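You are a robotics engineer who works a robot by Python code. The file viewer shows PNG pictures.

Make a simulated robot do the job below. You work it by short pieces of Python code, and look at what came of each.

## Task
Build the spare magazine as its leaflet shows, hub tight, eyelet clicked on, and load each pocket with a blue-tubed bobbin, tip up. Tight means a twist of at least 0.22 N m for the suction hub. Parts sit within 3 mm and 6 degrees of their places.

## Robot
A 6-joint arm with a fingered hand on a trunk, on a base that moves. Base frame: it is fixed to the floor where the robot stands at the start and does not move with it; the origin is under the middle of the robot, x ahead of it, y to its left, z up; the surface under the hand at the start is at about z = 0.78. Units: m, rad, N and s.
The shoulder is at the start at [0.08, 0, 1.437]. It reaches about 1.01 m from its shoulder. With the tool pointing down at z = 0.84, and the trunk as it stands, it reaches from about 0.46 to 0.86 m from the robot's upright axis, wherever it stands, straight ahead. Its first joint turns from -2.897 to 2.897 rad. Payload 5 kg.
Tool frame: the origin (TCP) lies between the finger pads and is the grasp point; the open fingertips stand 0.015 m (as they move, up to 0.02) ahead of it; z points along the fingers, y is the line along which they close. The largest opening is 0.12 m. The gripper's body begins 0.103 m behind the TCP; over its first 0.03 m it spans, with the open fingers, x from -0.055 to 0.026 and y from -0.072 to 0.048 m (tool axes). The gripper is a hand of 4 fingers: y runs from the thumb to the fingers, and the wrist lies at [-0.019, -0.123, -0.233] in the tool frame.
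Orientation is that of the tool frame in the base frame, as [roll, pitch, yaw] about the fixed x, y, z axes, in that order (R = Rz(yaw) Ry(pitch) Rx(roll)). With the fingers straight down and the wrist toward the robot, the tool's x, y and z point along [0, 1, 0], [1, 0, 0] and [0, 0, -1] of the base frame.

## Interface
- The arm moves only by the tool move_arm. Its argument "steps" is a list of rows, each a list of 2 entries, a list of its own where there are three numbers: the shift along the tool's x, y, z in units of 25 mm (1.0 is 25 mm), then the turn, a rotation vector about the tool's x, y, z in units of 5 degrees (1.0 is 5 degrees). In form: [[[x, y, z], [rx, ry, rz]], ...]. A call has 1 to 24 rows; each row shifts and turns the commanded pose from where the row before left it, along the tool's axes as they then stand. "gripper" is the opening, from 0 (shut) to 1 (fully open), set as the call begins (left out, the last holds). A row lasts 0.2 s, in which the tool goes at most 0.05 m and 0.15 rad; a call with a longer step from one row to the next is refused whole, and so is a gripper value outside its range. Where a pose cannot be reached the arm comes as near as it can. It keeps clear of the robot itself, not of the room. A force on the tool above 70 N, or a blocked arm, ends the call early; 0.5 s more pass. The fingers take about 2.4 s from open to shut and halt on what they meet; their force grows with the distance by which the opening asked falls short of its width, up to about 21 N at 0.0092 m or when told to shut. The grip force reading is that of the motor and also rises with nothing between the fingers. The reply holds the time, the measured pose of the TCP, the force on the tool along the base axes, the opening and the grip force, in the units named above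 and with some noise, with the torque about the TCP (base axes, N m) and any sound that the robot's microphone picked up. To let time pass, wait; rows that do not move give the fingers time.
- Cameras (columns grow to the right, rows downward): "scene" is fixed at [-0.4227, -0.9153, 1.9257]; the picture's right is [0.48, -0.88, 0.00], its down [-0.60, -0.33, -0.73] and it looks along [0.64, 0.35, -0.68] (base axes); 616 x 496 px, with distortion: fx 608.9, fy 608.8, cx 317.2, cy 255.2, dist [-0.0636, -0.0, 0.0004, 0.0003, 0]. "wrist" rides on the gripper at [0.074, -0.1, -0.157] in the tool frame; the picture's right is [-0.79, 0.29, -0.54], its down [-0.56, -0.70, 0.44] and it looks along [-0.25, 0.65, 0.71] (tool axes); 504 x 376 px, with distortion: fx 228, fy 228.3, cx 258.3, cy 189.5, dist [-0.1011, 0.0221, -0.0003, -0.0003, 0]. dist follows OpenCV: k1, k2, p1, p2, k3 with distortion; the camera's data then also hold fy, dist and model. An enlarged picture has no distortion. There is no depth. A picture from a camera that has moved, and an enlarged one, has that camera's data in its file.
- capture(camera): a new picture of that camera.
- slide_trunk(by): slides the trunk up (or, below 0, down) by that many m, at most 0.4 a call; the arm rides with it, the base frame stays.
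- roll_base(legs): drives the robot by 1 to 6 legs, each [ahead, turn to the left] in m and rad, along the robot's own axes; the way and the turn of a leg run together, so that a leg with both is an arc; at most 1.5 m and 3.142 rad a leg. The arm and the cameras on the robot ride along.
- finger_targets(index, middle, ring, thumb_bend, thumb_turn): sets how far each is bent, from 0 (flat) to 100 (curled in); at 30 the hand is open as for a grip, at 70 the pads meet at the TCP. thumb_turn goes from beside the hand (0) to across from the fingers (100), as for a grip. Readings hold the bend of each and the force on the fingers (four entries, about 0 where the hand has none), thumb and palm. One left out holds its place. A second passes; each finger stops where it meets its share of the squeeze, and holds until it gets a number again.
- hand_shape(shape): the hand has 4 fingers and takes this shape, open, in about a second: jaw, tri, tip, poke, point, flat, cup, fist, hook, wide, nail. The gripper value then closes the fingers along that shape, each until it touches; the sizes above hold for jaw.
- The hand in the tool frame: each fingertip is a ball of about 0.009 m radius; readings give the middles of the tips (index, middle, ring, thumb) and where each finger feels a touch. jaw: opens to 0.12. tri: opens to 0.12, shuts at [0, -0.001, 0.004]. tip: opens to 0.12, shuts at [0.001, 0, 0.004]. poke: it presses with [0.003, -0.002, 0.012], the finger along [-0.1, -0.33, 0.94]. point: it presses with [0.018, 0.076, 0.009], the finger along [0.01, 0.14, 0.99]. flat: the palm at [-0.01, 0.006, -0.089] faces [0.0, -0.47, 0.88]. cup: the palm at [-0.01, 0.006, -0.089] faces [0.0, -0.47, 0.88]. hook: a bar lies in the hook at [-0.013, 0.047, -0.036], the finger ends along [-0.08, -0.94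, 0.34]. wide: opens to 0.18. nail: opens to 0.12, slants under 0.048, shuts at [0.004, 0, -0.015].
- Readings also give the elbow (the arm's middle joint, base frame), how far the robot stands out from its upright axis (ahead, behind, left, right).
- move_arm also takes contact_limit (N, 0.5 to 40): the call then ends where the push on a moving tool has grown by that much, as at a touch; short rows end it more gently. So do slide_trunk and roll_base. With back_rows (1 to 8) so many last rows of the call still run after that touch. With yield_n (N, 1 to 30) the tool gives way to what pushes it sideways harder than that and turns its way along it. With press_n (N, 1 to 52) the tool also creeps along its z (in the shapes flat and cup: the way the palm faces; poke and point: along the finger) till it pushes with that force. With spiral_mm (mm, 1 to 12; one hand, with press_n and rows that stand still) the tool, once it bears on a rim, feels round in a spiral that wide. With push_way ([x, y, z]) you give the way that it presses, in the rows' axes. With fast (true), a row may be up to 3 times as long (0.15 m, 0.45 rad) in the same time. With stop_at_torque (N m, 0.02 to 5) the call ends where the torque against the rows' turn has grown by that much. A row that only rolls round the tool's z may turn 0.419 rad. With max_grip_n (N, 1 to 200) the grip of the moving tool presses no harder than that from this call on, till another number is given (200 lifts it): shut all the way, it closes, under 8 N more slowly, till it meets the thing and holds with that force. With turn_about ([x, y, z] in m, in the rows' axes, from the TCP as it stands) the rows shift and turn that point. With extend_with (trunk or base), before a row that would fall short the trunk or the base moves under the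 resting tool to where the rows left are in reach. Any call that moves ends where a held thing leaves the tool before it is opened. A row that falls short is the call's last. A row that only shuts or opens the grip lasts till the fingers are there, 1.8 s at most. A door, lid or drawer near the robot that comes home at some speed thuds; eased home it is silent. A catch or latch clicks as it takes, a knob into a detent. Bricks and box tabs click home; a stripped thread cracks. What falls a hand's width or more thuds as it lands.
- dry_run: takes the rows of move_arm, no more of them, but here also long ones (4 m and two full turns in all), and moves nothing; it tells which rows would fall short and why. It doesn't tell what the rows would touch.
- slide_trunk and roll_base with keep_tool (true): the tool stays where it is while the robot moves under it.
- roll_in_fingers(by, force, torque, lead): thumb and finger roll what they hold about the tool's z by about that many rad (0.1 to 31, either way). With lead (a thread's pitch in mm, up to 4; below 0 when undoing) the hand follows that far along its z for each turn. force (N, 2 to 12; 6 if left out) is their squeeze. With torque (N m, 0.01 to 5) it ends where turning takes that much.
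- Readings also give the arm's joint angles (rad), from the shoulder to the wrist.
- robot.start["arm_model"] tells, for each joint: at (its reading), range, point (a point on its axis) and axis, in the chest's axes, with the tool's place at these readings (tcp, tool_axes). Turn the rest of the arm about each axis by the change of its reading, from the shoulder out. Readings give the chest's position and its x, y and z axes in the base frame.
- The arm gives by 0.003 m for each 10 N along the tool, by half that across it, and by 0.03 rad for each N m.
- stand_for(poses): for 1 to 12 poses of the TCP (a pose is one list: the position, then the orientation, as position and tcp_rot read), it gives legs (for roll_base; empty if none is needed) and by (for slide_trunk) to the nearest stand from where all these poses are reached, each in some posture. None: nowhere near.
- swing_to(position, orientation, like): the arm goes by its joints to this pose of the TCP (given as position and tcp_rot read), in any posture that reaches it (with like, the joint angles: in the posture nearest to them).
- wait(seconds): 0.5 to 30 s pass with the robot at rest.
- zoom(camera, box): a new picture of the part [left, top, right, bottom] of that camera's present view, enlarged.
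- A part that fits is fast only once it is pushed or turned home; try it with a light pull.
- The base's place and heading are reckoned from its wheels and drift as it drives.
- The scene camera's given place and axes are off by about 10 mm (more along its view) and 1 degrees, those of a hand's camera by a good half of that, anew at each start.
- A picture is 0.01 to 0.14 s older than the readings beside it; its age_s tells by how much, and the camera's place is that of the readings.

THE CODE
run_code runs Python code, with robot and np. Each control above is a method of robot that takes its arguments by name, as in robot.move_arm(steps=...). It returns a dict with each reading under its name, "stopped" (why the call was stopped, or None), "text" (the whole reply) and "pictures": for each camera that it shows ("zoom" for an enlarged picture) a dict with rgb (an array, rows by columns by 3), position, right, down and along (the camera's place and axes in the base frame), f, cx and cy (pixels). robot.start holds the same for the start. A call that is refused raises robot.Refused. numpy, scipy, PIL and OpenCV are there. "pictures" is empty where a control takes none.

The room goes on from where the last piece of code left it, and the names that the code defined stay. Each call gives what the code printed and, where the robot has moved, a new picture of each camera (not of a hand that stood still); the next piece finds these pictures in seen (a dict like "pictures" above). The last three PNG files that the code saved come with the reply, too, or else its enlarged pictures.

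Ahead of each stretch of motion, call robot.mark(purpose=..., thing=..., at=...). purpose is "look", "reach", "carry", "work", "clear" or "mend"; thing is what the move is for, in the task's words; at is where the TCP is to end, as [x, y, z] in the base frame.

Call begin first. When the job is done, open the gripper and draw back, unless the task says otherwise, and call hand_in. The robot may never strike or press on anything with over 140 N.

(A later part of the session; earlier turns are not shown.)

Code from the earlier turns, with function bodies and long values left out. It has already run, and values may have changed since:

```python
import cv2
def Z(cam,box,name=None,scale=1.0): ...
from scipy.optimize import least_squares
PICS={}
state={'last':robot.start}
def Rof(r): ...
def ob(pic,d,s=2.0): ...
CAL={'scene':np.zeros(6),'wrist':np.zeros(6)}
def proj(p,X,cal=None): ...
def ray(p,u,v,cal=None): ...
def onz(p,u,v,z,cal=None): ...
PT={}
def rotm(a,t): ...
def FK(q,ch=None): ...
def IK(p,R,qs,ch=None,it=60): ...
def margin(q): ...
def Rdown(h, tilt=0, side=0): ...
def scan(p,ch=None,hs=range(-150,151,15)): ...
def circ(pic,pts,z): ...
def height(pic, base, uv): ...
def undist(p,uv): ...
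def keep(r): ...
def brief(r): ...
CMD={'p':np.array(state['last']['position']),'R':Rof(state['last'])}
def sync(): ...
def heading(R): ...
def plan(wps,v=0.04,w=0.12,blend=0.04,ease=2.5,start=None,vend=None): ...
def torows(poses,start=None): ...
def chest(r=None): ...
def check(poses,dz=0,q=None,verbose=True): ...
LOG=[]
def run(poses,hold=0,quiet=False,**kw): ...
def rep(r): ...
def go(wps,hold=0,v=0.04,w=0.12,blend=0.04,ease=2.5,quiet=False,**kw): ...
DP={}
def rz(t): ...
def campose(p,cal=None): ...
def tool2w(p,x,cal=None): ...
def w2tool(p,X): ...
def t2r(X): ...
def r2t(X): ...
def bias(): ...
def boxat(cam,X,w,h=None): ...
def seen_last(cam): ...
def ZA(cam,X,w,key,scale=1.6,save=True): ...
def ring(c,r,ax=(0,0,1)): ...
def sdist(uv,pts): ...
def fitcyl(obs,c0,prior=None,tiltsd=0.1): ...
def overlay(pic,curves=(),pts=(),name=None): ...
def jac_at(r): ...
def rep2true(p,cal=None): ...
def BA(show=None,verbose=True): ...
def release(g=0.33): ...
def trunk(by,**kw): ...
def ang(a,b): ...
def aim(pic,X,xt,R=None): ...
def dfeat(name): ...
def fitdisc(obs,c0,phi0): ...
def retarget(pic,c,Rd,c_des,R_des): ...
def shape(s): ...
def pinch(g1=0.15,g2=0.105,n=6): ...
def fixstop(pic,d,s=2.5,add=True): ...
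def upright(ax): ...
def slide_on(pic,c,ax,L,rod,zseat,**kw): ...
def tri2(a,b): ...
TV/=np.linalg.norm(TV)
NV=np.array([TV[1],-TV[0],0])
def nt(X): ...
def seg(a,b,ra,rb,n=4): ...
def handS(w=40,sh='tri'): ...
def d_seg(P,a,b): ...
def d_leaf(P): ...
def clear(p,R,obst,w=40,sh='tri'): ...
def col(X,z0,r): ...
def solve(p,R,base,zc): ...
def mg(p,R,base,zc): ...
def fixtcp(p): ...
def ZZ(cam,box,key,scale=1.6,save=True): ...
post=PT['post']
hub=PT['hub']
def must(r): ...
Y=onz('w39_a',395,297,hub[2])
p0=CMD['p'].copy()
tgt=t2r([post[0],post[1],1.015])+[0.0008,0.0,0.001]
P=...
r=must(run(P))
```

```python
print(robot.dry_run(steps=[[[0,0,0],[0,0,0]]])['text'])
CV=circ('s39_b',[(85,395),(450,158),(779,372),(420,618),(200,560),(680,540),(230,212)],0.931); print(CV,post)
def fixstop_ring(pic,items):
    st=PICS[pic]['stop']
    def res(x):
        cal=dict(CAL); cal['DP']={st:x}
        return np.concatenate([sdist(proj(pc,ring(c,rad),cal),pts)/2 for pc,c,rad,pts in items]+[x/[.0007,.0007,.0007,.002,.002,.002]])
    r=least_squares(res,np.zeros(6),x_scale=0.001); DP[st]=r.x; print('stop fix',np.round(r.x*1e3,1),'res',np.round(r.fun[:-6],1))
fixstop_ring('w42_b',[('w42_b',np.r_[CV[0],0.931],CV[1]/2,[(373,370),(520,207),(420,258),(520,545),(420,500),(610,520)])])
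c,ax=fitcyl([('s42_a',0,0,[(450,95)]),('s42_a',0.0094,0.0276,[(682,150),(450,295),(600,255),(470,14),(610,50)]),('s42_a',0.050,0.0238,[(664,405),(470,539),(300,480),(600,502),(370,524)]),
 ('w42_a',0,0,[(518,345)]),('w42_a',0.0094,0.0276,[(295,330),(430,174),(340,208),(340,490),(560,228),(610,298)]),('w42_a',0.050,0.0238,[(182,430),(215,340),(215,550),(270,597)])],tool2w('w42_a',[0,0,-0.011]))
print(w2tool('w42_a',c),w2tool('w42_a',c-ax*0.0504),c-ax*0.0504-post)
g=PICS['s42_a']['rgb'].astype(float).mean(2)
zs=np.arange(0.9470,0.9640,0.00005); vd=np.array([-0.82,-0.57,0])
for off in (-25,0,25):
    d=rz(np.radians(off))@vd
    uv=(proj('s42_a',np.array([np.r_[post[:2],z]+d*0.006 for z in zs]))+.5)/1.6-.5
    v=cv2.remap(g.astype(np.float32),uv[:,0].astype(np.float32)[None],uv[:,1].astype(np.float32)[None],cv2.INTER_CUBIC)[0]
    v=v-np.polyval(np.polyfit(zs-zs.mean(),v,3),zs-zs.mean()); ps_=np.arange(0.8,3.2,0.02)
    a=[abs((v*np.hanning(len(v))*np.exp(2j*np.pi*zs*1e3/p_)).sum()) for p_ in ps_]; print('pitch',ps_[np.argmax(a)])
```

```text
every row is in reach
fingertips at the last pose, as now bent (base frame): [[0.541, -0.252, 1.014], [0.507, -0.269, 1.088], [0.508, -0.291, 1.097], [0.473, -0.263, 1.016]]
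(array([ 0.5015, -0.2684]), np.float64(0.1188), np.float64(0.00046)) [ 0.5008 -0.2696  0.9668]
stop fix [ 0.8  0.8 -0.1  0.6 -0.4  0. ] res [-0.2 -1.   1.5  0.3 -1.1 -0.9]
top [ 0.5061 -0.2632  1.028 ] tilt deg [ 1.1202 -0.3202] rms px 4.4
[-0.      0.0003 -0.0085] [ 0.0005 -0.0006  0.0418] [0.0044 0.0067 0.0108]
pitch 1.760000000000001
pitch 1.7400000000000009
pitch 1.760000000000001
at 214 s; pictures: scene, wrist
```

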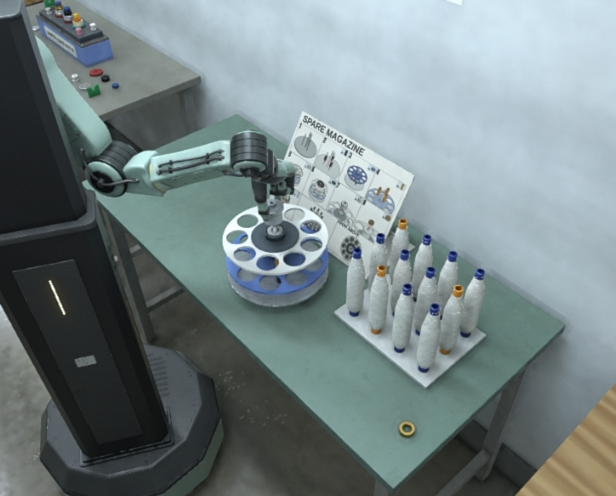

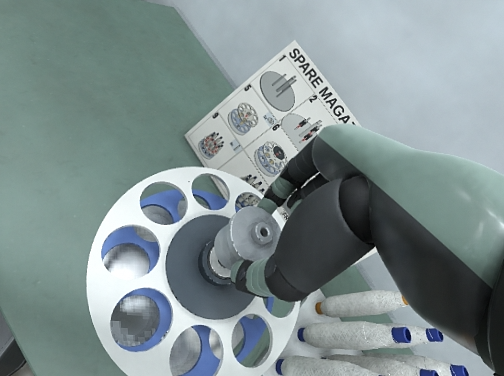

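```python
sync()
b=c-ax*0.0504
tp,tR=retarget('w42_a',b,np.eye(3),post+[0,0,0.005],rz(np.radians(-25))@upright(ax))
P=plan([(tp+[0,0,0.003],tR),(tp,tR)],v=0.01,w=0.1,blend=0.002,ease=1.5); check(P)
print(robot.dry_run(steps=torows(P))['text'])
r=must(run(P))
p=ZZ('wrist',[200,180,310,280],'w43_a',1.8)
p=ZA('scene',[post[0],post[1],0.985],50,'s43_a',1.6)
p=ZZ('wrist',[130,170,260,330],'w43_b',1.6)
```

```text
rows 7 margin 0.17 err 0.0000 dq 0.07 elbow low [0.2988 0.0666 1.1302] q end [ 2.1259  0.307   0.      1.7185  0.5644 -1.6434 -0.9135]
would fall short: row 2, 3, 4, 5, 6 (row 2: the arm would meet the robot's body; short by 0.002 m and 0.087 rad; no clear posture reaches the last pose from here; it does with the base -0.1 m ahead and 0.0 to the left; it does with the tool turned by [0.07, 0.244, 0.0] rad about the base axes; with extend_with the robot looks for a place from which the rows are in reach)
fingertips at the last pose, as now bent (base frame): [[0.535, -0.273, 1.009], [0.496, -0.273, 1.082], [0.488, -0.293, 1.091], [0.469, -0.255, 1.01]]
t 214.7 pos [0.5077, -0.2566, 1.0191] h 9.8 err mm [5.3 6.6 5.7] rot mrad [  8.7  21.2 436.3] F [0.8, -0.3, -1.8] T [0.04, -0.01, -0.04] w 0.0493 gf 8.0 ff [6.8, 0.0, 0.0, 0.0, 6.7, 0.0]
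   {'touch': [[0.0001, 0.0282, 0.0047], None, None, [0.0001, -0.0272, 0.0038]], 'out of reach, approached as far as the arm can': "row 2 (row 2: the arm would meet the robot's body; short by 0.002 m and 0.087 rad)", "joints allow a turn about the tool's z of": [2.793, -0.349]}
at 215 s; pictures: scene, wrist, w43_a.png, s43_a.png, w43_b.png
```

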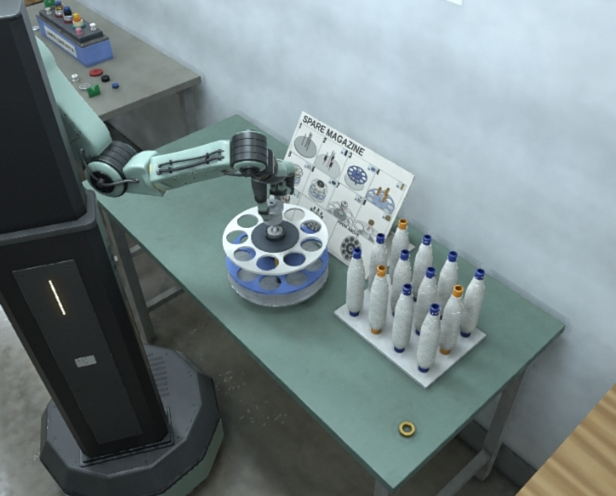

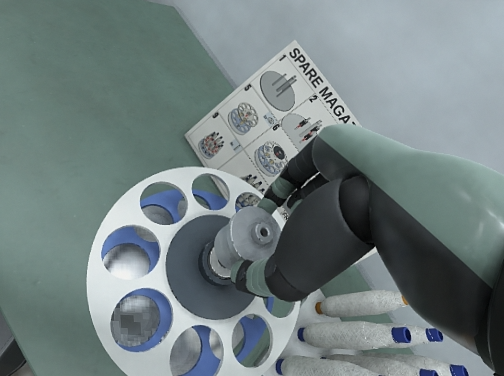

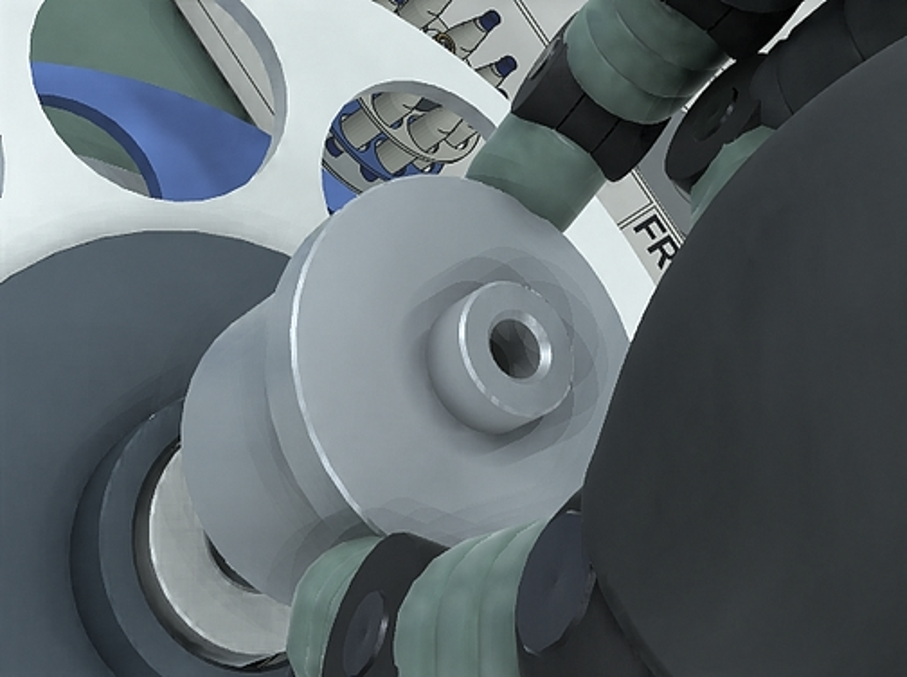

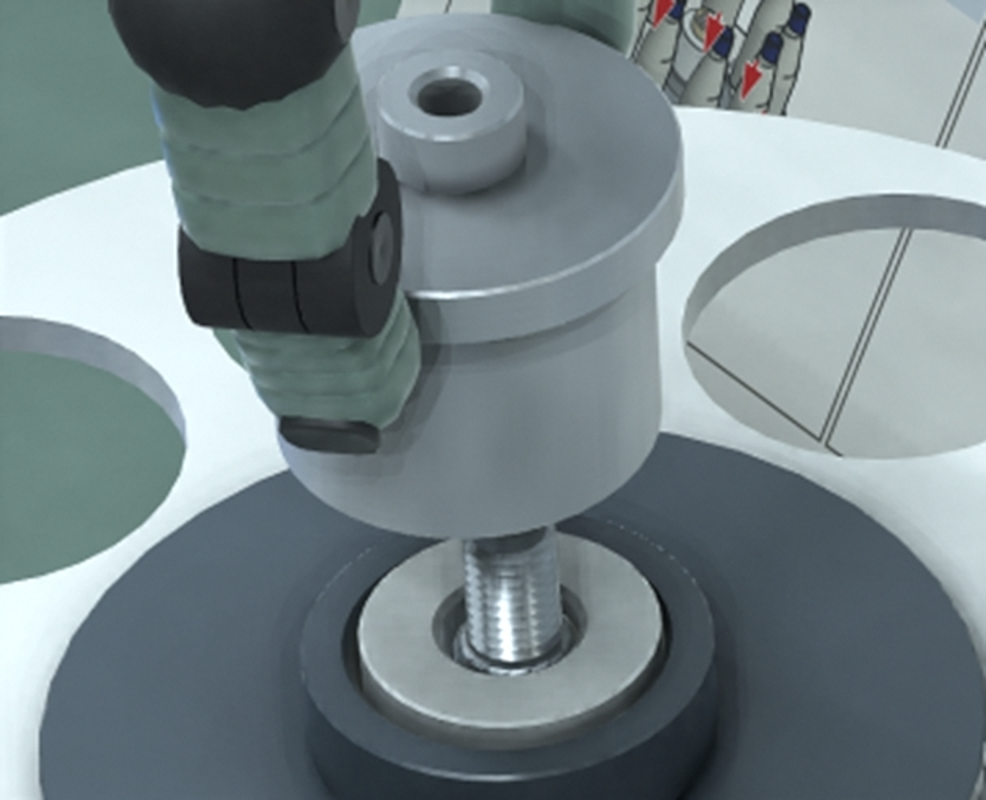

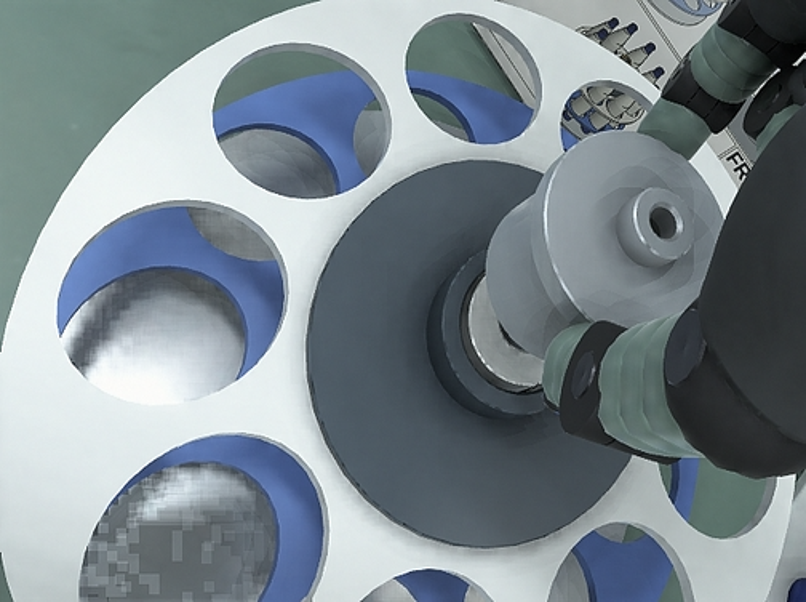

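```python
sync()
_run0=run
def run(poses,hold=0,quiet=False,**kw):
    r=_run0(poses,hold,quiet,**kw)
    if any(k.startswith('out of reach') for k in r): sync(); r['stopped']='out of reach'; print('FELL SHORT')
    return r
def dry(P):
    out=[]
    t=robot.dry_run(steps=torows(P[:24]))['text']; return t.split('\n')[0]
base=tuple(state['last']['robot x, y, heading']); print(state['last']['joint angles'])
for h in range(10,-141,-10):
    q,e=solve(tp,Rdown(h),base,1.5065); q2,e=solve(tp-[0,0,0.03],Rdown(h),base,1.5065); print(h,round(q[0],3),round(q2[0],3),round(margin(q),2))
tp,tR=retarget('w42_a',b,np.eye(3),post+[0,0,0.005],rz(np.radians(-52))@upright(ax))
p0=CMD['p'].copy()
P=plan([(p0+[0.010,0.006,0.002],CMD['R']),(tp+[0.016,0.012,0.008],rz(np.radians(20))@tR),(tp+[0,0,0.004],tR),(tp,tR)],v=0.01,w=0.12,blend=0.004,ease=1); check(P); print(dry(P))
```

```text
[2.121, 0.436, 0.0, 1.539, 0.668, -1.847, -1.264]
10 2.132 2.132 0.17
0 2.132 2.132 0.24
-10 2.125 2.125 0.31
-20 2.11 2.11 0.38
-30 2.086 2.086 0.45
-40 2.053 2.053 0.5
-50 2.012 2.012 0.54
-60 1.965 1.965 0.56
-70 1.914 1.914 0.56
-80 1.862 1.862 0.53
-90 1.813 1.813 0.49
-100 1.768 1.768 0.43
-110 1.731 1.731 0.35
-120 1.703 1.703 0.27
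-130 1.683 1.683 0.19
-140 1.672 1.672 0.1
rows 11 margin 0.16 err 0.0000 dq 0.10 elbow low [0.2981 0.1095 1.1152] q end [ 2.0457  0.199   0.      1.8745  0.2984 -1.4805 -0.4516]
every row is in reach
at 215 s; pictures: scene, wrist
```

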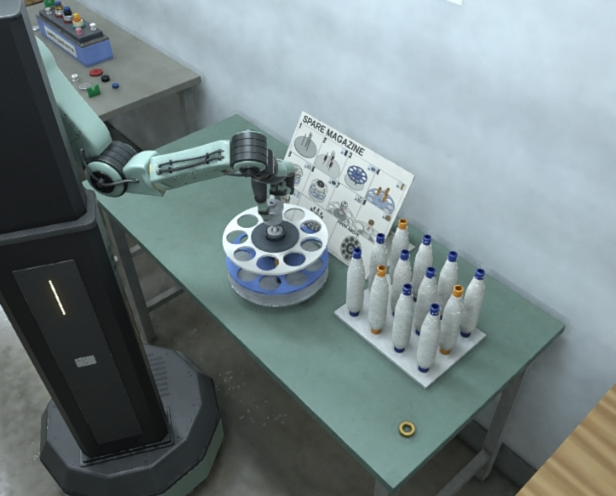

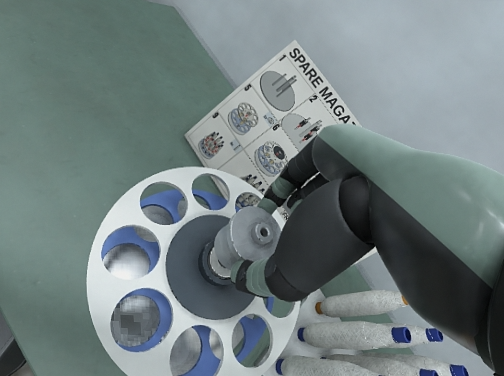

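```python
r=must(run(P))
p=ZZ('wrist',[200,180,310,280],'w43_a',1.8)
p=ZA('scene',[post[0],post[1],0.985],50,'s43_a',1.6)
p=ZZ('wrist',[130,170,260,330],'w43_b',1.6)
```

```text
t 217.2 pos [0.5024, -0.2641, 1.0128] h -42.5 err mm [-0.1 -1.1 -0.5] rot mrad [ 4.2 -0.8 -4.3] F [-0.4, 0.0, -1.6] T [0.01, 0.04, 0.01] w 0.049 gf 8.2 ff [6.7, 0.0, 0.0, 0.0, 6.8, 0.1]
   {'touch': [[0.0005, 0.0278, 0.0048], None, None, [0.0016, -0.0267, 0.0039]], "joints allow a turn about the tool's z of": [1.92, -0.349]}
at 217 s; pictures: scene, wrist, w43_a.png, s43_a.png, w43_b.png
```

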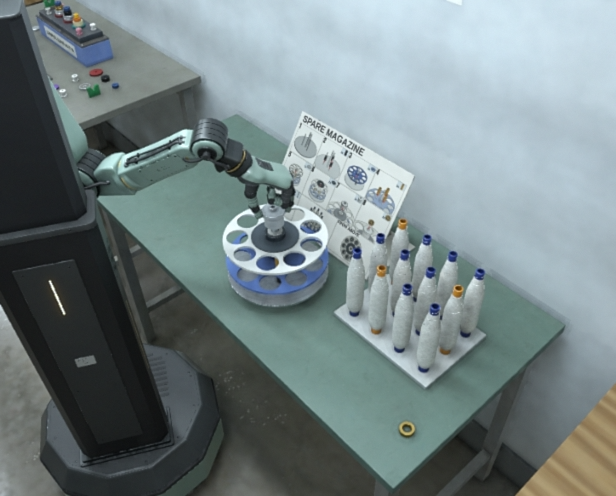

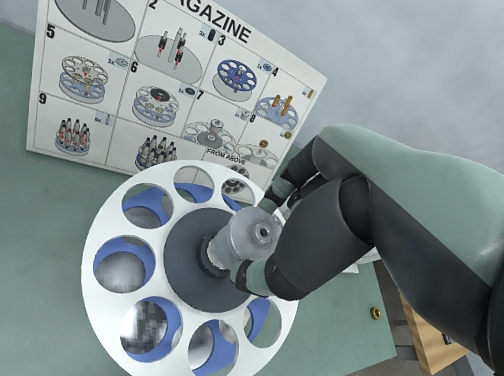

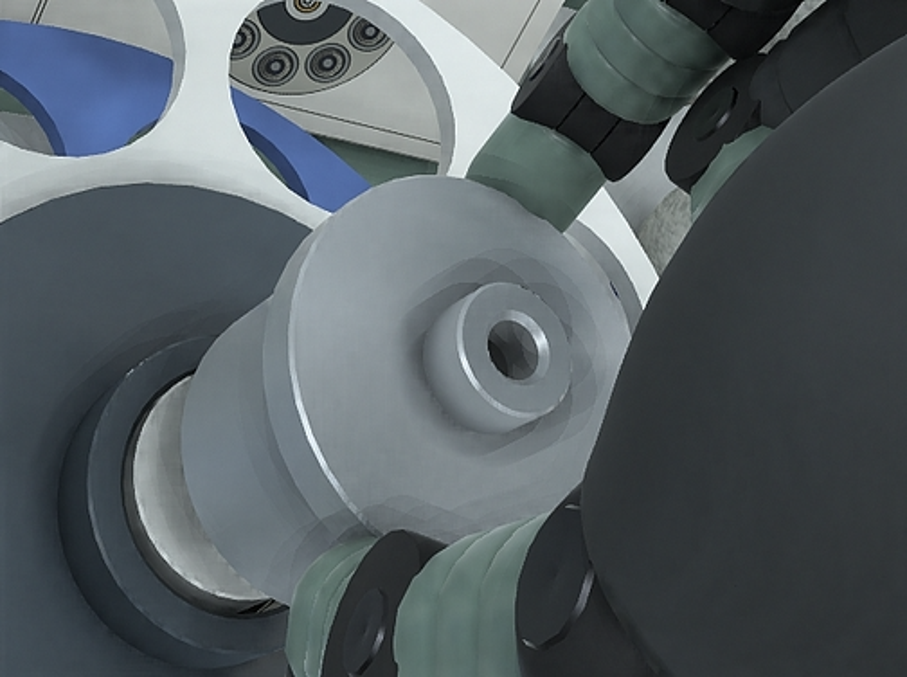

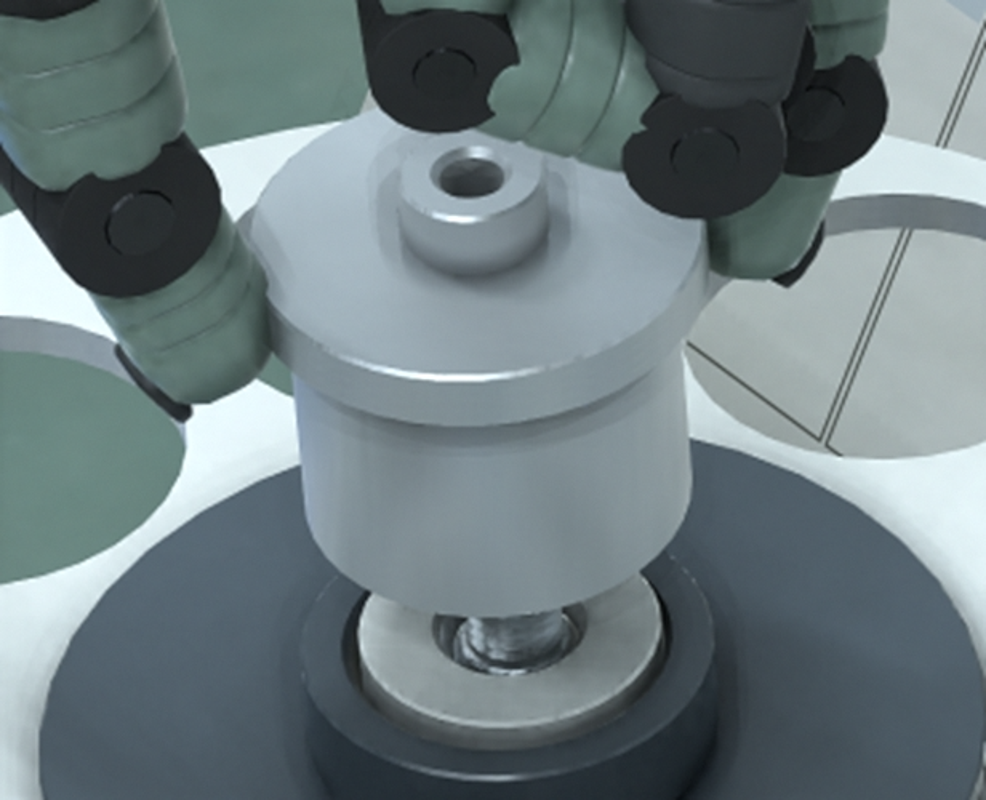

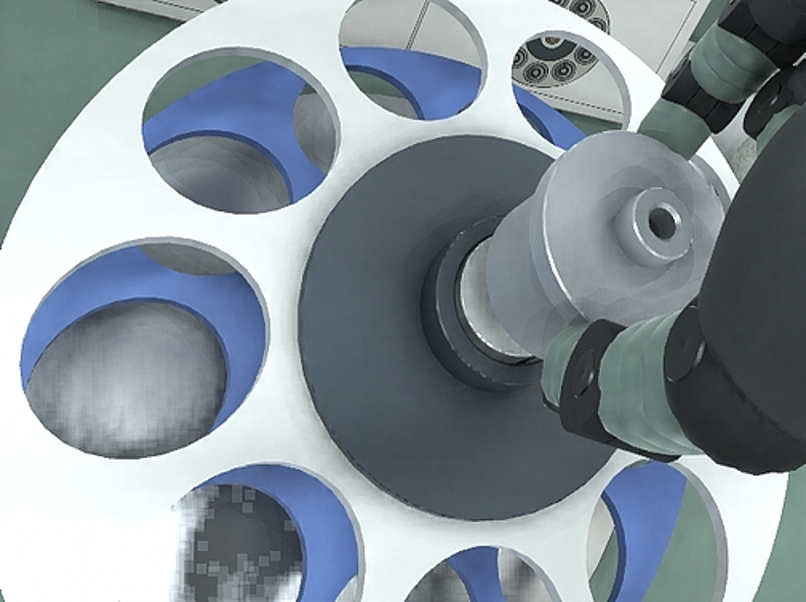

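```python
WBc=circ('s43_a',[(360,630),(661,620),(510,728),(400,698),(620,698)],0.9478); print(WBc)
fixstop_ring('w43_b',[('w43_b',np.r_[CV[0],0.931],CV[1]/2,[(301,320),(465,135),(350,185),(485,520),(360,465),(580,490)]),('w43_a',np.r_[WBc[0],0.9478],WBc[1]/2,[(133,490),(152,410),(190,377),(162,560),(215,592)])])
c,ax=fitcyl([('s43_a',0,0,[(471,175)]),('s43_a',0.0098,0.0276,[(702,235),(480,377),(620,335),(330,345),(254,225),(300,142)]),('s43_a',0.050,0.0238,[(692,490),(500,616),(305,510),(630,577),(380,592)]),
 ('w43_a',0,0,[(515,346)]),('w43_a',0.0098,0.0276,[(292,335),(432,175),(340,208),(338,490),(560,229),(610,298)]),('w43_a',0.050,0.0238,[(181,430),(213,340),(215,549),(270,595)])],tool2w('w43_a',[0,0,-0.011]))
print(w2tool('w43_a',c),w2tool('w43_a',c-ax*0.0504),c-ax*0.0504-post)
overlay('s43_a',[ring(c-ax*0.0098,0.0276,ax),ring(c-ax*0.05,0.0238,ax),ring(post-[0,0,0.017],0.006)],[post,c-ax*0.0504])
```

```text
(array([ 0.5009, -0.2692]), np.float64(0.0378), np.float64(0.00028))
stop fix [ 1.7  0.2 -0.1  0.5 -2.1 -0.1] res [ 2.1  0.7  0.8 -1.5  1.  -3.5 -1.3 -0.9 -0.3 -1.2  1.8]
top [ 0.4989 -0.2698  1.0233] tilt deg [-0.003   0.3156] rms px 3.0
[ 0.0007 -0.0007 -0.0111] [ 0.0008 -0.0011  0.0393] [-0.0019 -0.0005  0.0061]
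at 217 s; pictures: s43_a_o.png
```

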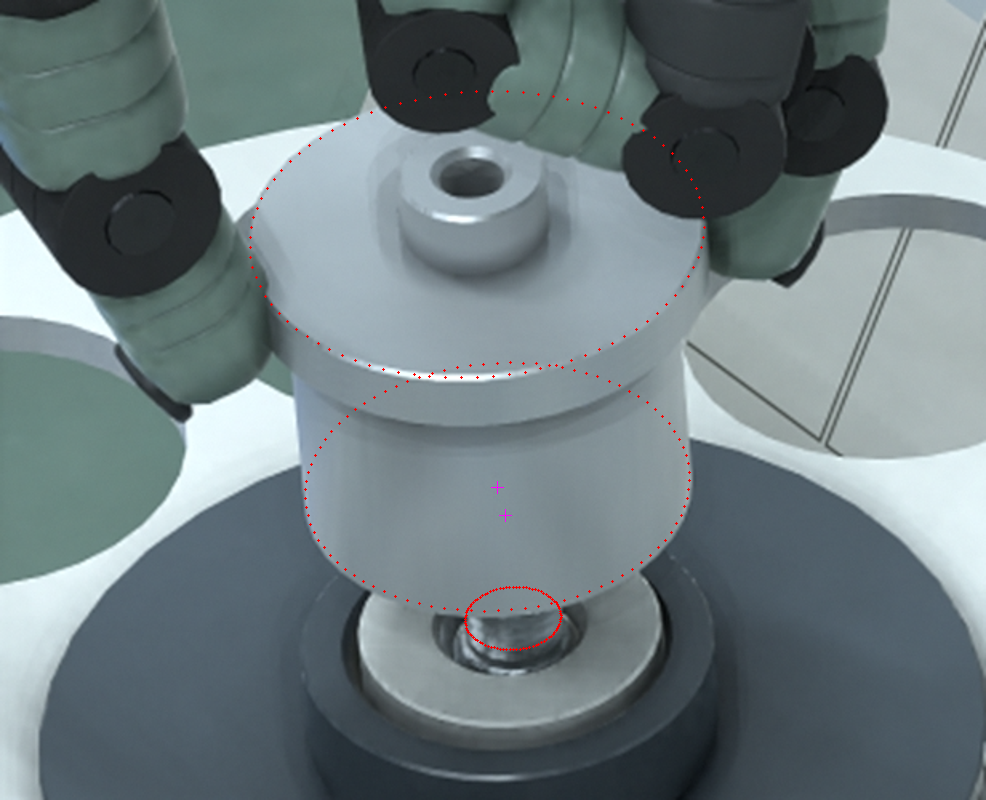

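```python
robot.mark(purpose='carry',thing='suction hub',at=list(CMD['p']+[0.0019,0.0004,-0.01]))
p0=CMD['p'].copy()
r=go([(p0+[0.0019,0.0004,-0.002],None),(p0+[0.0019,0.0004,-0.028],None)],v=0.002,blend=0.001,ease=0,contact_limit=3.5)
p=ZA('scene',[post[0],post[1],0.985],50,'s44_a',1.6)
```

```text
STOPPED: stopped in row 12: the force on the tool changed by as much as was asked; the commanded pose now lies on the row's line, as far along as the tool got
t 220.1 pos [0.505, -0.2639, 0.9972] h -42.4 err mm [0. 0. 0.] rot mrad [0. 0. 0.] F [0.8, -0.6, -0.9] T [0.02, -0.01, 0.03] w 0.0488 gf 7.8 ff [7.2, 0.0, 0.0, 0.0, 6.9, 0.0]
   {'touch': [[0.0003, 0.0281, 0.0049], None, None, [0.0002, -0.0272, 0.004]], "joints allow a turn about the tool's z of": [1.92, -0.349], 'stopped in row 12': "the force on the tool changed by as much as was asked; the commanded pose now lies on the row's line, as far along as the tool got"}
at 220 s; pictures: scene, wrist, s44_a.png
```

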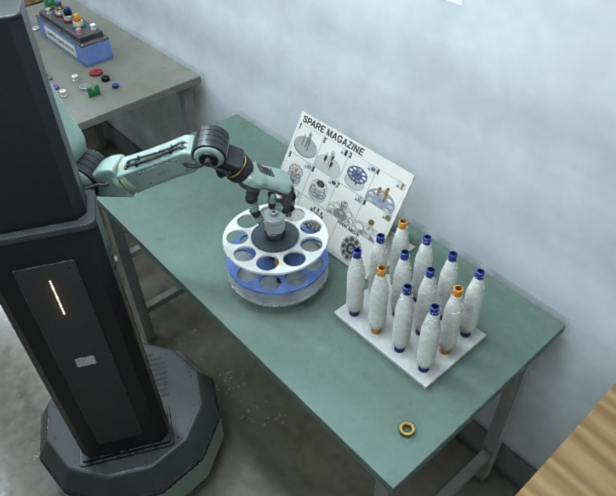

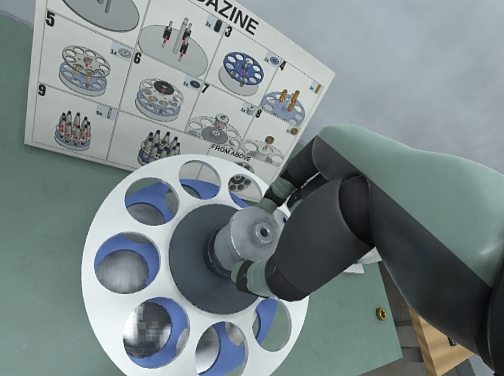

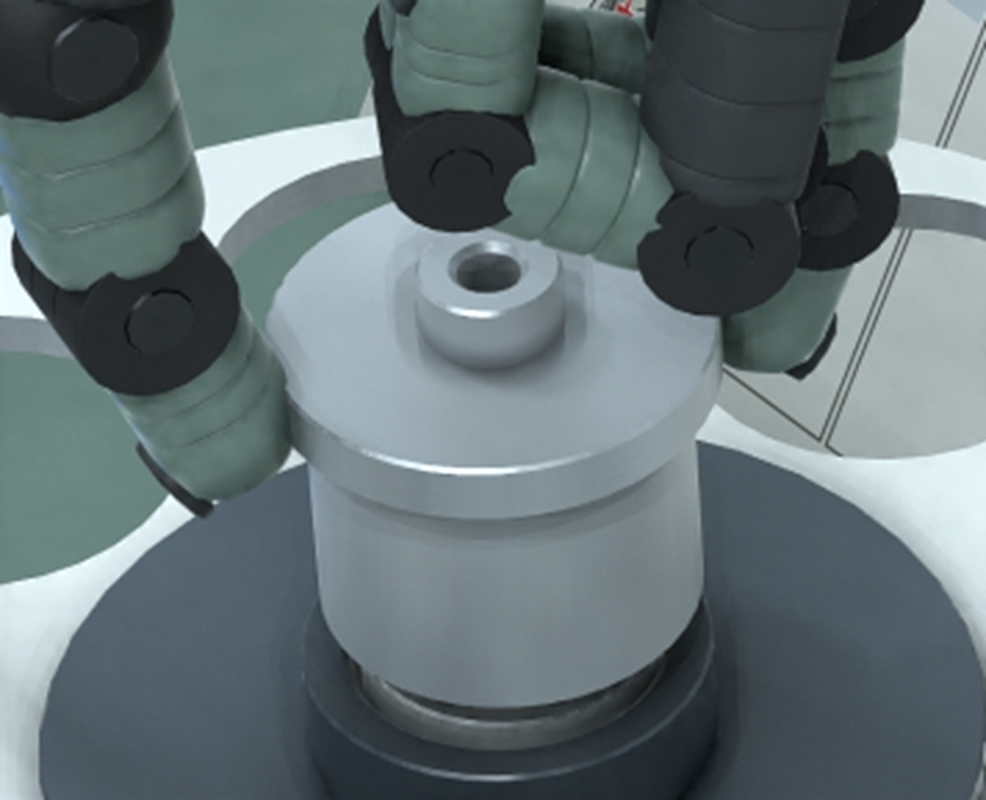

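```python
robot.mark(purpose='work',thing='suction hub',at=list(CMD['p']-[0,0,0.009]))
def roll(**kw):
    r=keep(robot.roll_in_fingers(**kw)); LOG.append({k:v for k,v in r.items() if k!='pictures'}); sync(); rep(r); print(r['stopped'],r['fingertips']); return r
r=roll(by=6.3,force=6,torque=0.3,lead=1.75)
p=ZA('scene',[post[0],post[1],0.985],50,'s45_a',1.6)
print(onz('s44_a',489,269,1.0075)-post, height('s44_a',post,(489,269)))
```

```text
t 244.5 pos [0.5037, -0.2633, 0.9941] h -42.4 err mm [0. 0. 0.] rot mrad [0. 0. 0.] F [-0.5, -0.1, 0.1] T [-0.01, 0.0, 0.02] w 0.0562 gf 0.1 ff [0.0, 0.1, 0.1, 0.0, 0.0, 0.0]
   {'fingers rolled': 6.301, 'strokes': 12}
None [[0.0059, 0.0375, 0.0052], [-0.011, -0.0033, -0.0608], [-0.0334, -0.0074, -0.0705], [-0.0066, -0.0376, 0.0036]]
[-0.0011 -0.001   0.0407] 1.0062842718161855
at 244 s; pictures: scene, wrist, s45_a.png
```

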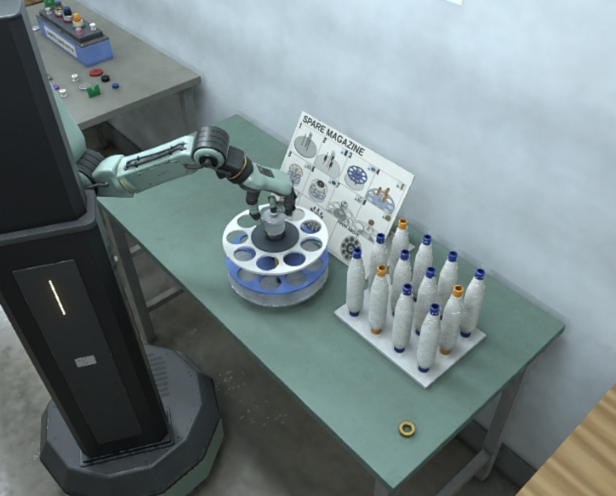

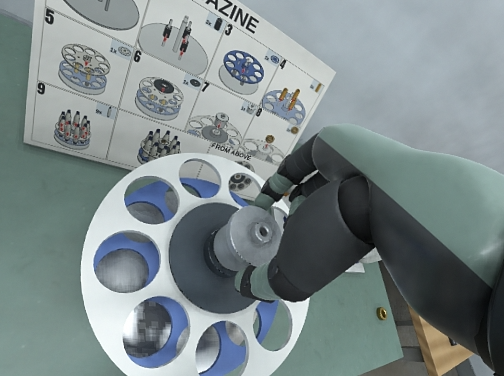

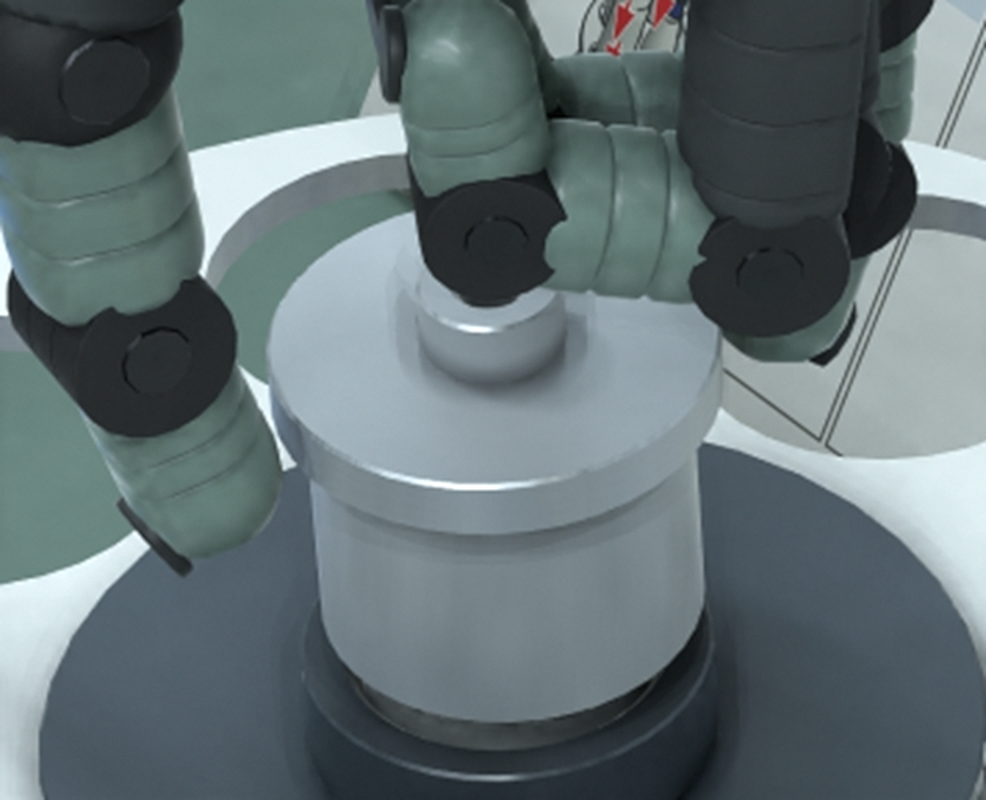

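```python
r=roll(by=25,force=6,torque=0.3,lead=1.75)
p=ZA('scene',[post[0],post[1],0.985],50,'s46_a',1.6)
```

```text
t 305.3 pos [0.5048, -0.2644, 0.9895] h -82.8 err mm [0. 0. 0.] rot mrad [0. 0. 0.] F [-0.7, -0.1, 0.8] T [-0.02, 0.0, -0.01] w 0.0648 gf 0.0 ff [0.0, 0.0, 0.1, 0.1, 0.0, 0.0]
   {'mean force': [0.04, -0.47, 0.23], 'fingers rolled': 13.544, 'strokes': 23}
the twist at the wrist rose to the torque asked for [[0.0005, 0.041, 0.0052], [-0.012, -0.004, -0.0563], [-0.0327, -0.0081, -0.0664], [0.0003, -0.0429, 0.0044]]
at 305 s; pictures: scene, wrist, s46_a.png
```

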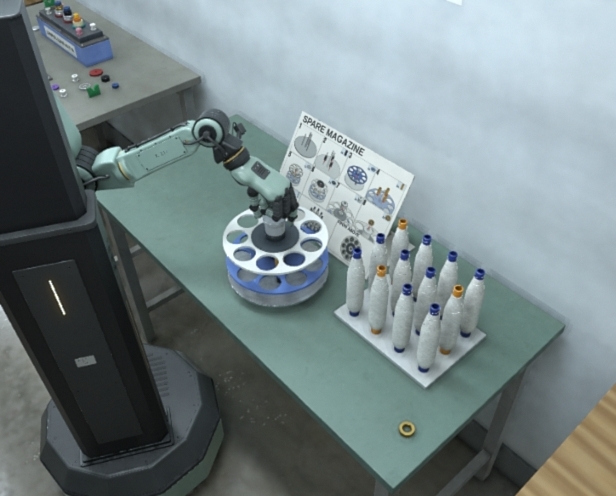

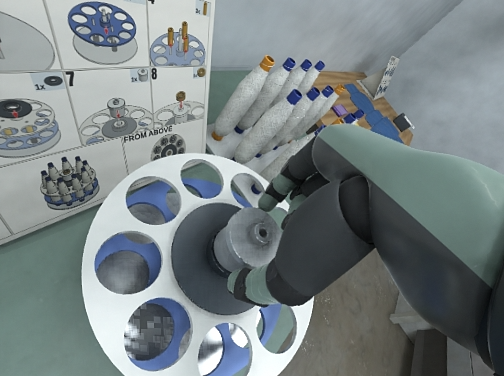

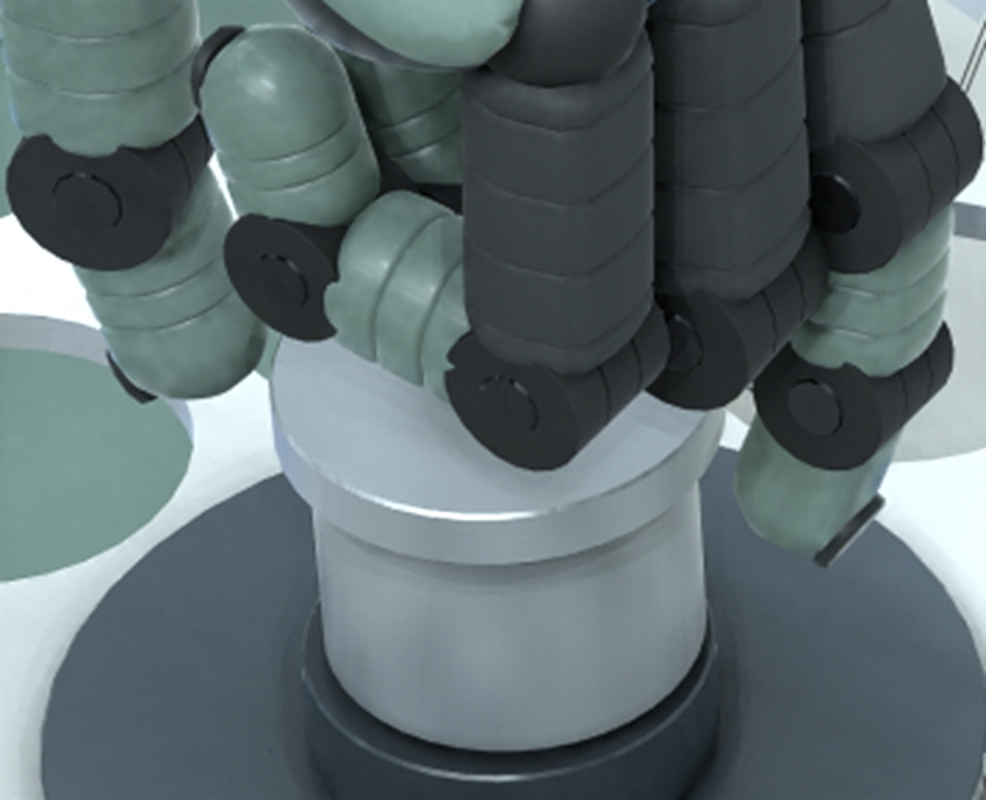

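```python
robot.mark(purpose='work',thing='suction hub',at=list(CMD['p']))
r=run([],hold=2,gripper=0.3,max_grip_n=20); print(r['fingertips'])
h0=heading(CMD['R']); p0=CMD['p'].copy(); Rs=CMD['R'].copy()
P=[(p0,rz(np.radians(-1.2*(i+1)))@Rs) for i in range(16)]
r=run(P,stop_at_torque=0.33); print(r['fingertips'], heading(Rof(r))-h0)
ts=[]
for i in range(3):
    r=keep(robot.wait(seconds=0.5)); ts.append(r['wrist_torque'])
print(ts, r['mean force'], r['fingertips'])
p=ZA('scene',[post[0],post[1],0.985],50,'s47_a',1.6)
```

```text
t 306.8 pos [0.5045, -0.2646, 0.9891] h -82.6 err mm [-0.3 -0.2 -0.4] rot mrad [0.9 1.1 4. ] F [-0.9, -0.6, 0.0] T [0.03, 0.03, 0.08] w 0.0482 gf 20.3 ff [20.8, 0.0, 0.1, 0.1, 19.9, 0.0]
   {'mean force': [-0.32, -0.43, 0.12], 'touch': [[0.0003, 0.0277, 0.005], None, None, [0.0009, -0.0285, 0.0044]], "joints allow a turn about the tool's z of": [1.222, -1.047]}
[[-0.0003, 0.0328, 0.0062], [-0.0113, -0.0043, -0.0648], [-0.0325, -0.0074, -0.0742], [-0.0005, -0.0351, 0.004]]
STOPPED: stopped in row 11: the torque grew by the amount asked; the commanded pose is now the measured one
t 310.9 pos [0.5044, -0.2648, 0.9892] h -93.8 err mm [0. 0. 0.] rot mrad [0. 0. 0.] F [-1.4, 1.3, 0.6] T [0.04, 0.0, 0.37] w 0.0463 gf 19.9 ff [18.4, 0.1, 0.0, 0.0, 18.9, 0.0]
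   {'touch': [[-0.0002, 0.0271, 0.0051], None, None, [0.0001, -0.0278, 0.004]], "joints allow a turn about the tool's z of": [1.047, -1.396], 'stopped in row 11': 'the torque grew by the amount asked; the commanded pose is now the measured one'}
[[-0.0003, 0.0322, 0.0048], [-0.011, -0.0025, -0.0699], [-0.0329, -0.005, -0.0776], [0.0012, -0.0353, 0.0038]] -11.0003546918405
[[0.03, 0.01, 0.34], [0.02, 0.01, 0.36], [0.01, -0.05, 0.33]] [-1.14, 0.18, 0.21] [[-0.0003, 0.0322, 0.0048], [-0.011, -0.0025, -0.0699], [-0.0329, -0.005, -0.0776], [0.0012, -0.0353, 0.0038]]
at 312 s; pictures: scene, wrist, s47_a.png
```

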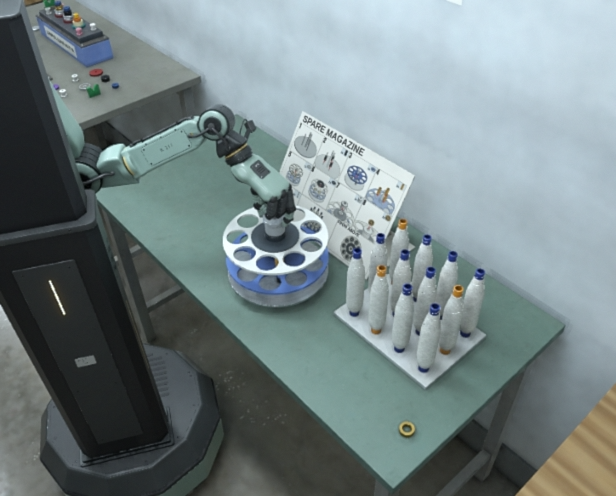

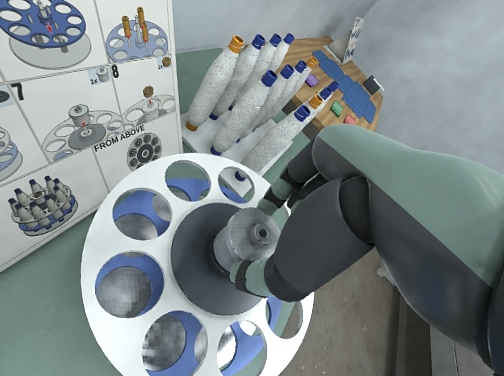

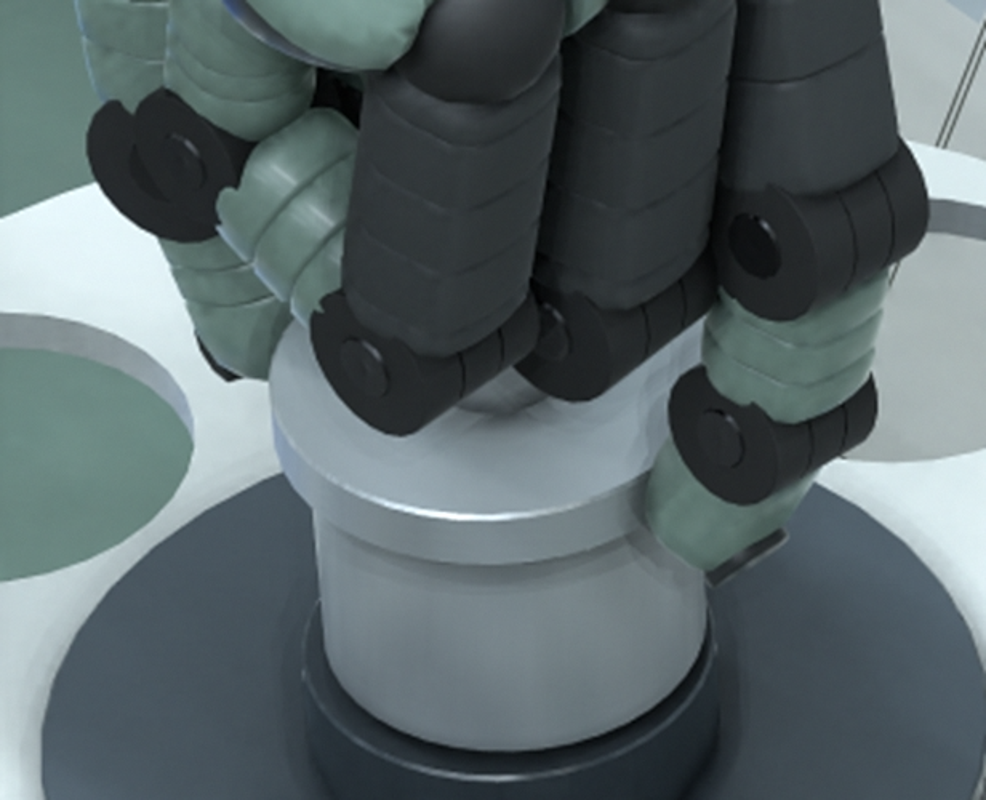

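```python
pe=PICS['s_eye']
zt=0.7815
ce=circ('s_eye',[(458,580),(470,622),(510,662),(580,678),(640,660),(672,615)],zt); ze=height('s_eye',ce[0],(572,544)); EYE=np.r_[ce[0],ze]; print(ce,ze,nt(EYE))
ob('s_eye',dict(eye=(572,544))); PT['eye']=EYE
# white disc pockets from the scene
def W(n,t,z): return n*NV+t*TV+[0,0,z]
x,y,th=state['last']['robot x, y, heading']
def arc(b,d,a):
    x,y,th=b
    if abs(a)<1e-6: return (x+d*np.cos(th),y+d*np.sin(th),th)
    return (x+d/a*(np.sin(th+a)-np.sin(th)),y-d/a*(np.cos(th+a)-np.cos(th)),th+a)
legs=[[-0.68,np.radians(19)],[0,np.radians(-75)]]
b0=(x,y,th); b1=arc(b0,*legs[0]); b2=arc(b1,*legs[1]); print(b2,nt(b2[:2]))
hold_p=np.array([0.505,-0.265,1.075])
for h in (-60,-45):
    print(h,[(float(mg(hold_p,Rdown(h),bb,1.56)),round(float(solve(hold_p,Rdown(h),bb,1.56)[0][0]),2)) for bb in [arc(b0,legs[0][0]*s,legs[0][1]*s) for s in (0,.25,.5,.75,1)]+[arc(b1,0,legs[1][1]*s) for s in (.33,.66,1)]])
sh=np.array(b2[:2])+0.08*np.array([np.cos(b2[2]),np.sin(b2[2])])
def azi(X): return np.degrees(np.arctan2(X[1]-sh[1],X[0]-sh[0]))
for n in ['b00','b03','b10','b21','b22','b23']:
    X=PT[n]; print(n,round(azi(X)),[float(mg([X[0],X[1],z],Rdown(azi(X)),b2,1.56)) for z in (0.99,1.15,1.23)])
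for k in range(9):
    X=post+rz(np.radians(-19.25+20+40*k))@[0.0938,0,0]; print(k,nt(X),round(azi(X)),[float(mg([X[0],X[1],z],Rdown(azi(X)),b2,1.56)) for z in (1.02,1.15,1.25)])
print('eye',round(azi(EYE)),mg(EYE,Rdown(azi(EYE)),b2,1.56))
```

```text
(array([ 0.2434, -0.7422]), np.float64(0.0324), np.float64(0.00016)) 0.7920903413579528 [ 0.472 -0.622  0.792]
(np.float64(-0.1839165239569764), np.float64(-0.3902261794044748), np.float64(-0.18338438111682454)) [-0.047 -0.429]
-60 [(0.54, 1.96), (0.5, 1.63), (0.41, 1.29), (0.34, 1.04), (0.35, 0.87), (0.29, 0.39), (0.25, -0.1), (0.24, -0.6)]
-45 [(0.5, 2.03), (0.52, 1.71), (0.49, 1.37), (0.45, 1.09), (0.46, 0.9), (0.4, 0.42), (0.37, -0.07), (0.35, -0.58)]
b00 -9 [0.82, 0.38, 0.18]
b03 -31 [0.82, 0.39, 0.19]
b10 -11 [0.91, 0.5, 0.31]
b21 -17 [0.68, 0.63, 0.46]
b22 -23 [0.67, 0.63, 0.46]
b23 -29 [0.61, 0.65, 0.48]
0 [ 0.65  -0.06   0.967] 11 [0.88, 0.59, 0.37]
1 [ 0.609 -0.01   0.967] 16 [0.9, 0.57, 0.35]
2 [0.545 0.001 0.967] 20 [0.82, 0.49, 0.26]
3 [ 0.49  -0.031  0.967] 21 [0.74, 0.39, 0.14]
4 [ 0.468 -0.091  0.967] 18 [0.7, 0.33, 0.05]
5 [ 0.489 -0.152  0.967] 11 [0.69, 0.31, 0.03]
6 [ 0.545 -0.184  0.967] 5 [0.71, 0.35, 0.08]
7 [ 0.608 -0.173  0.967] 4 [0.77, 0.43, 0.19]
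8 [ 0.649 -0.124  0.967] 6 [0.86, 0.53, 0.31]
eye -44 0.98
at 312 s; pictures: none, as the robot has not moved
```

```python
robot.mark(purpose='clear',thing='suction hub',at=[0.505,-0.265,1.075])
r=run([],hold=2,gripper=0.66,max_grip_n=6)
r=trunk(0.052)
for i in range(2):
    r=go([([0.505,-0.265,1.075],-50)],v=0.02,w=0.14)
    if not r['stopped']: break
must(r)
p=ZA('scene',[post[0],post[1],0.93],125,'s48_a',1.6)
robot.mark(purpose='reach',thing='eyelet',at=list(EYE))
r=keep(robot.roll_base(legs=legs,keep_tool=True)); LOG.append({k:v for k,v in r.items() if k!='pictures'}); sync()
print(r['text'])
```

```text
t 314.2 pos [0.5051, -0.2644, 0.9879] h -94.4 err mm [ 0.7  0.4 -1.3] rot mrad [  2.1   0.9 -11. ] F [-0.5, -0.4, -0.7] T [0.01, 0.01, 0.01] w 0.0807 gf 0.0 ff [0.1, 0.0, 0.0, 0.0, 0.0, 0.0]
   {'mean force': [-0.16, -0.04, 0.07], "joints allow a turn about the tool's z of": [1.047, -1.396]}
t 315.5 pos [0.5042, -0.2645, 1.0405] h -94.4 err mm [-0.2  0.3 -0.1] rot mrad [ -0.9   2.1 -10. ] F [0.0, 0.3, 0.3] T [0.02, -0.03, 0.02] w 0.0806 gf 0.0 ff [0.1, 0.1, 0.0, 0.0, 0.0, 0.0]
t 317.5 pos [0.5049, -0.2642, 1.0761] h -50.6 err mm [-0.1  0.8  1.1] rot mrad [ -2.4  -5.9 -11.1] F [-0.4, 0.1, 0.0] T [0.01, -0.01, 0.03] w 0.0806 gf 0.1 ff [0.0, 0.1, 0.0, 0.0, 0.1, 0.0]
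   {"joints allow a turn about the tool's z of": [1.745, -1.396]}
time_s: 342.2
position: [0.5066, -0.2654, 1.0756]
tcp_rot: [3.14, 0.0, 0.68]
contact_force: [-0.5, 0.4, 0.2]
wrist_torque: [-0.02, 0.03, -0.01]
gripper_width: 0.0806
grasp_force: 0.2
shape: tip
bend: [43.0, 93.0, 95.0, 43.0, 100.0]
finger forces: [0.0, 0.1, 0.0, 0.0, 0.0, 0.0]
fingertips: [[-0.0003, 0.0482, 0.0052], [-0.0109, -0.0052, -0.0558], [-0.0327, -0.0082, -0.0657], [0.0001, -0.0505, 0.0039]]
joint angles: [-0.588, 0.504, 0.0, 1.438, -0.625, -1.705, 1.129]
elbow: [0.1104, -0.3122, 1.2205]
trunk travel left (down, up): [-0.837, 0.003]
robot x, y, heading: [-0.1837, -0.3884, -0.188]
stands out: [0.715, 0.296, 0.398, 0.338]
chest position: [-0.1816, -0.3848, 1.5578]
chest axes: [[0.9825, -0.1862, 0.0], [0.1862, 0.9825, -0.0002], [0.0001, 0.0002, 1.0]]
at 342 s; pictures: scene, wrist, s48_a.png
```

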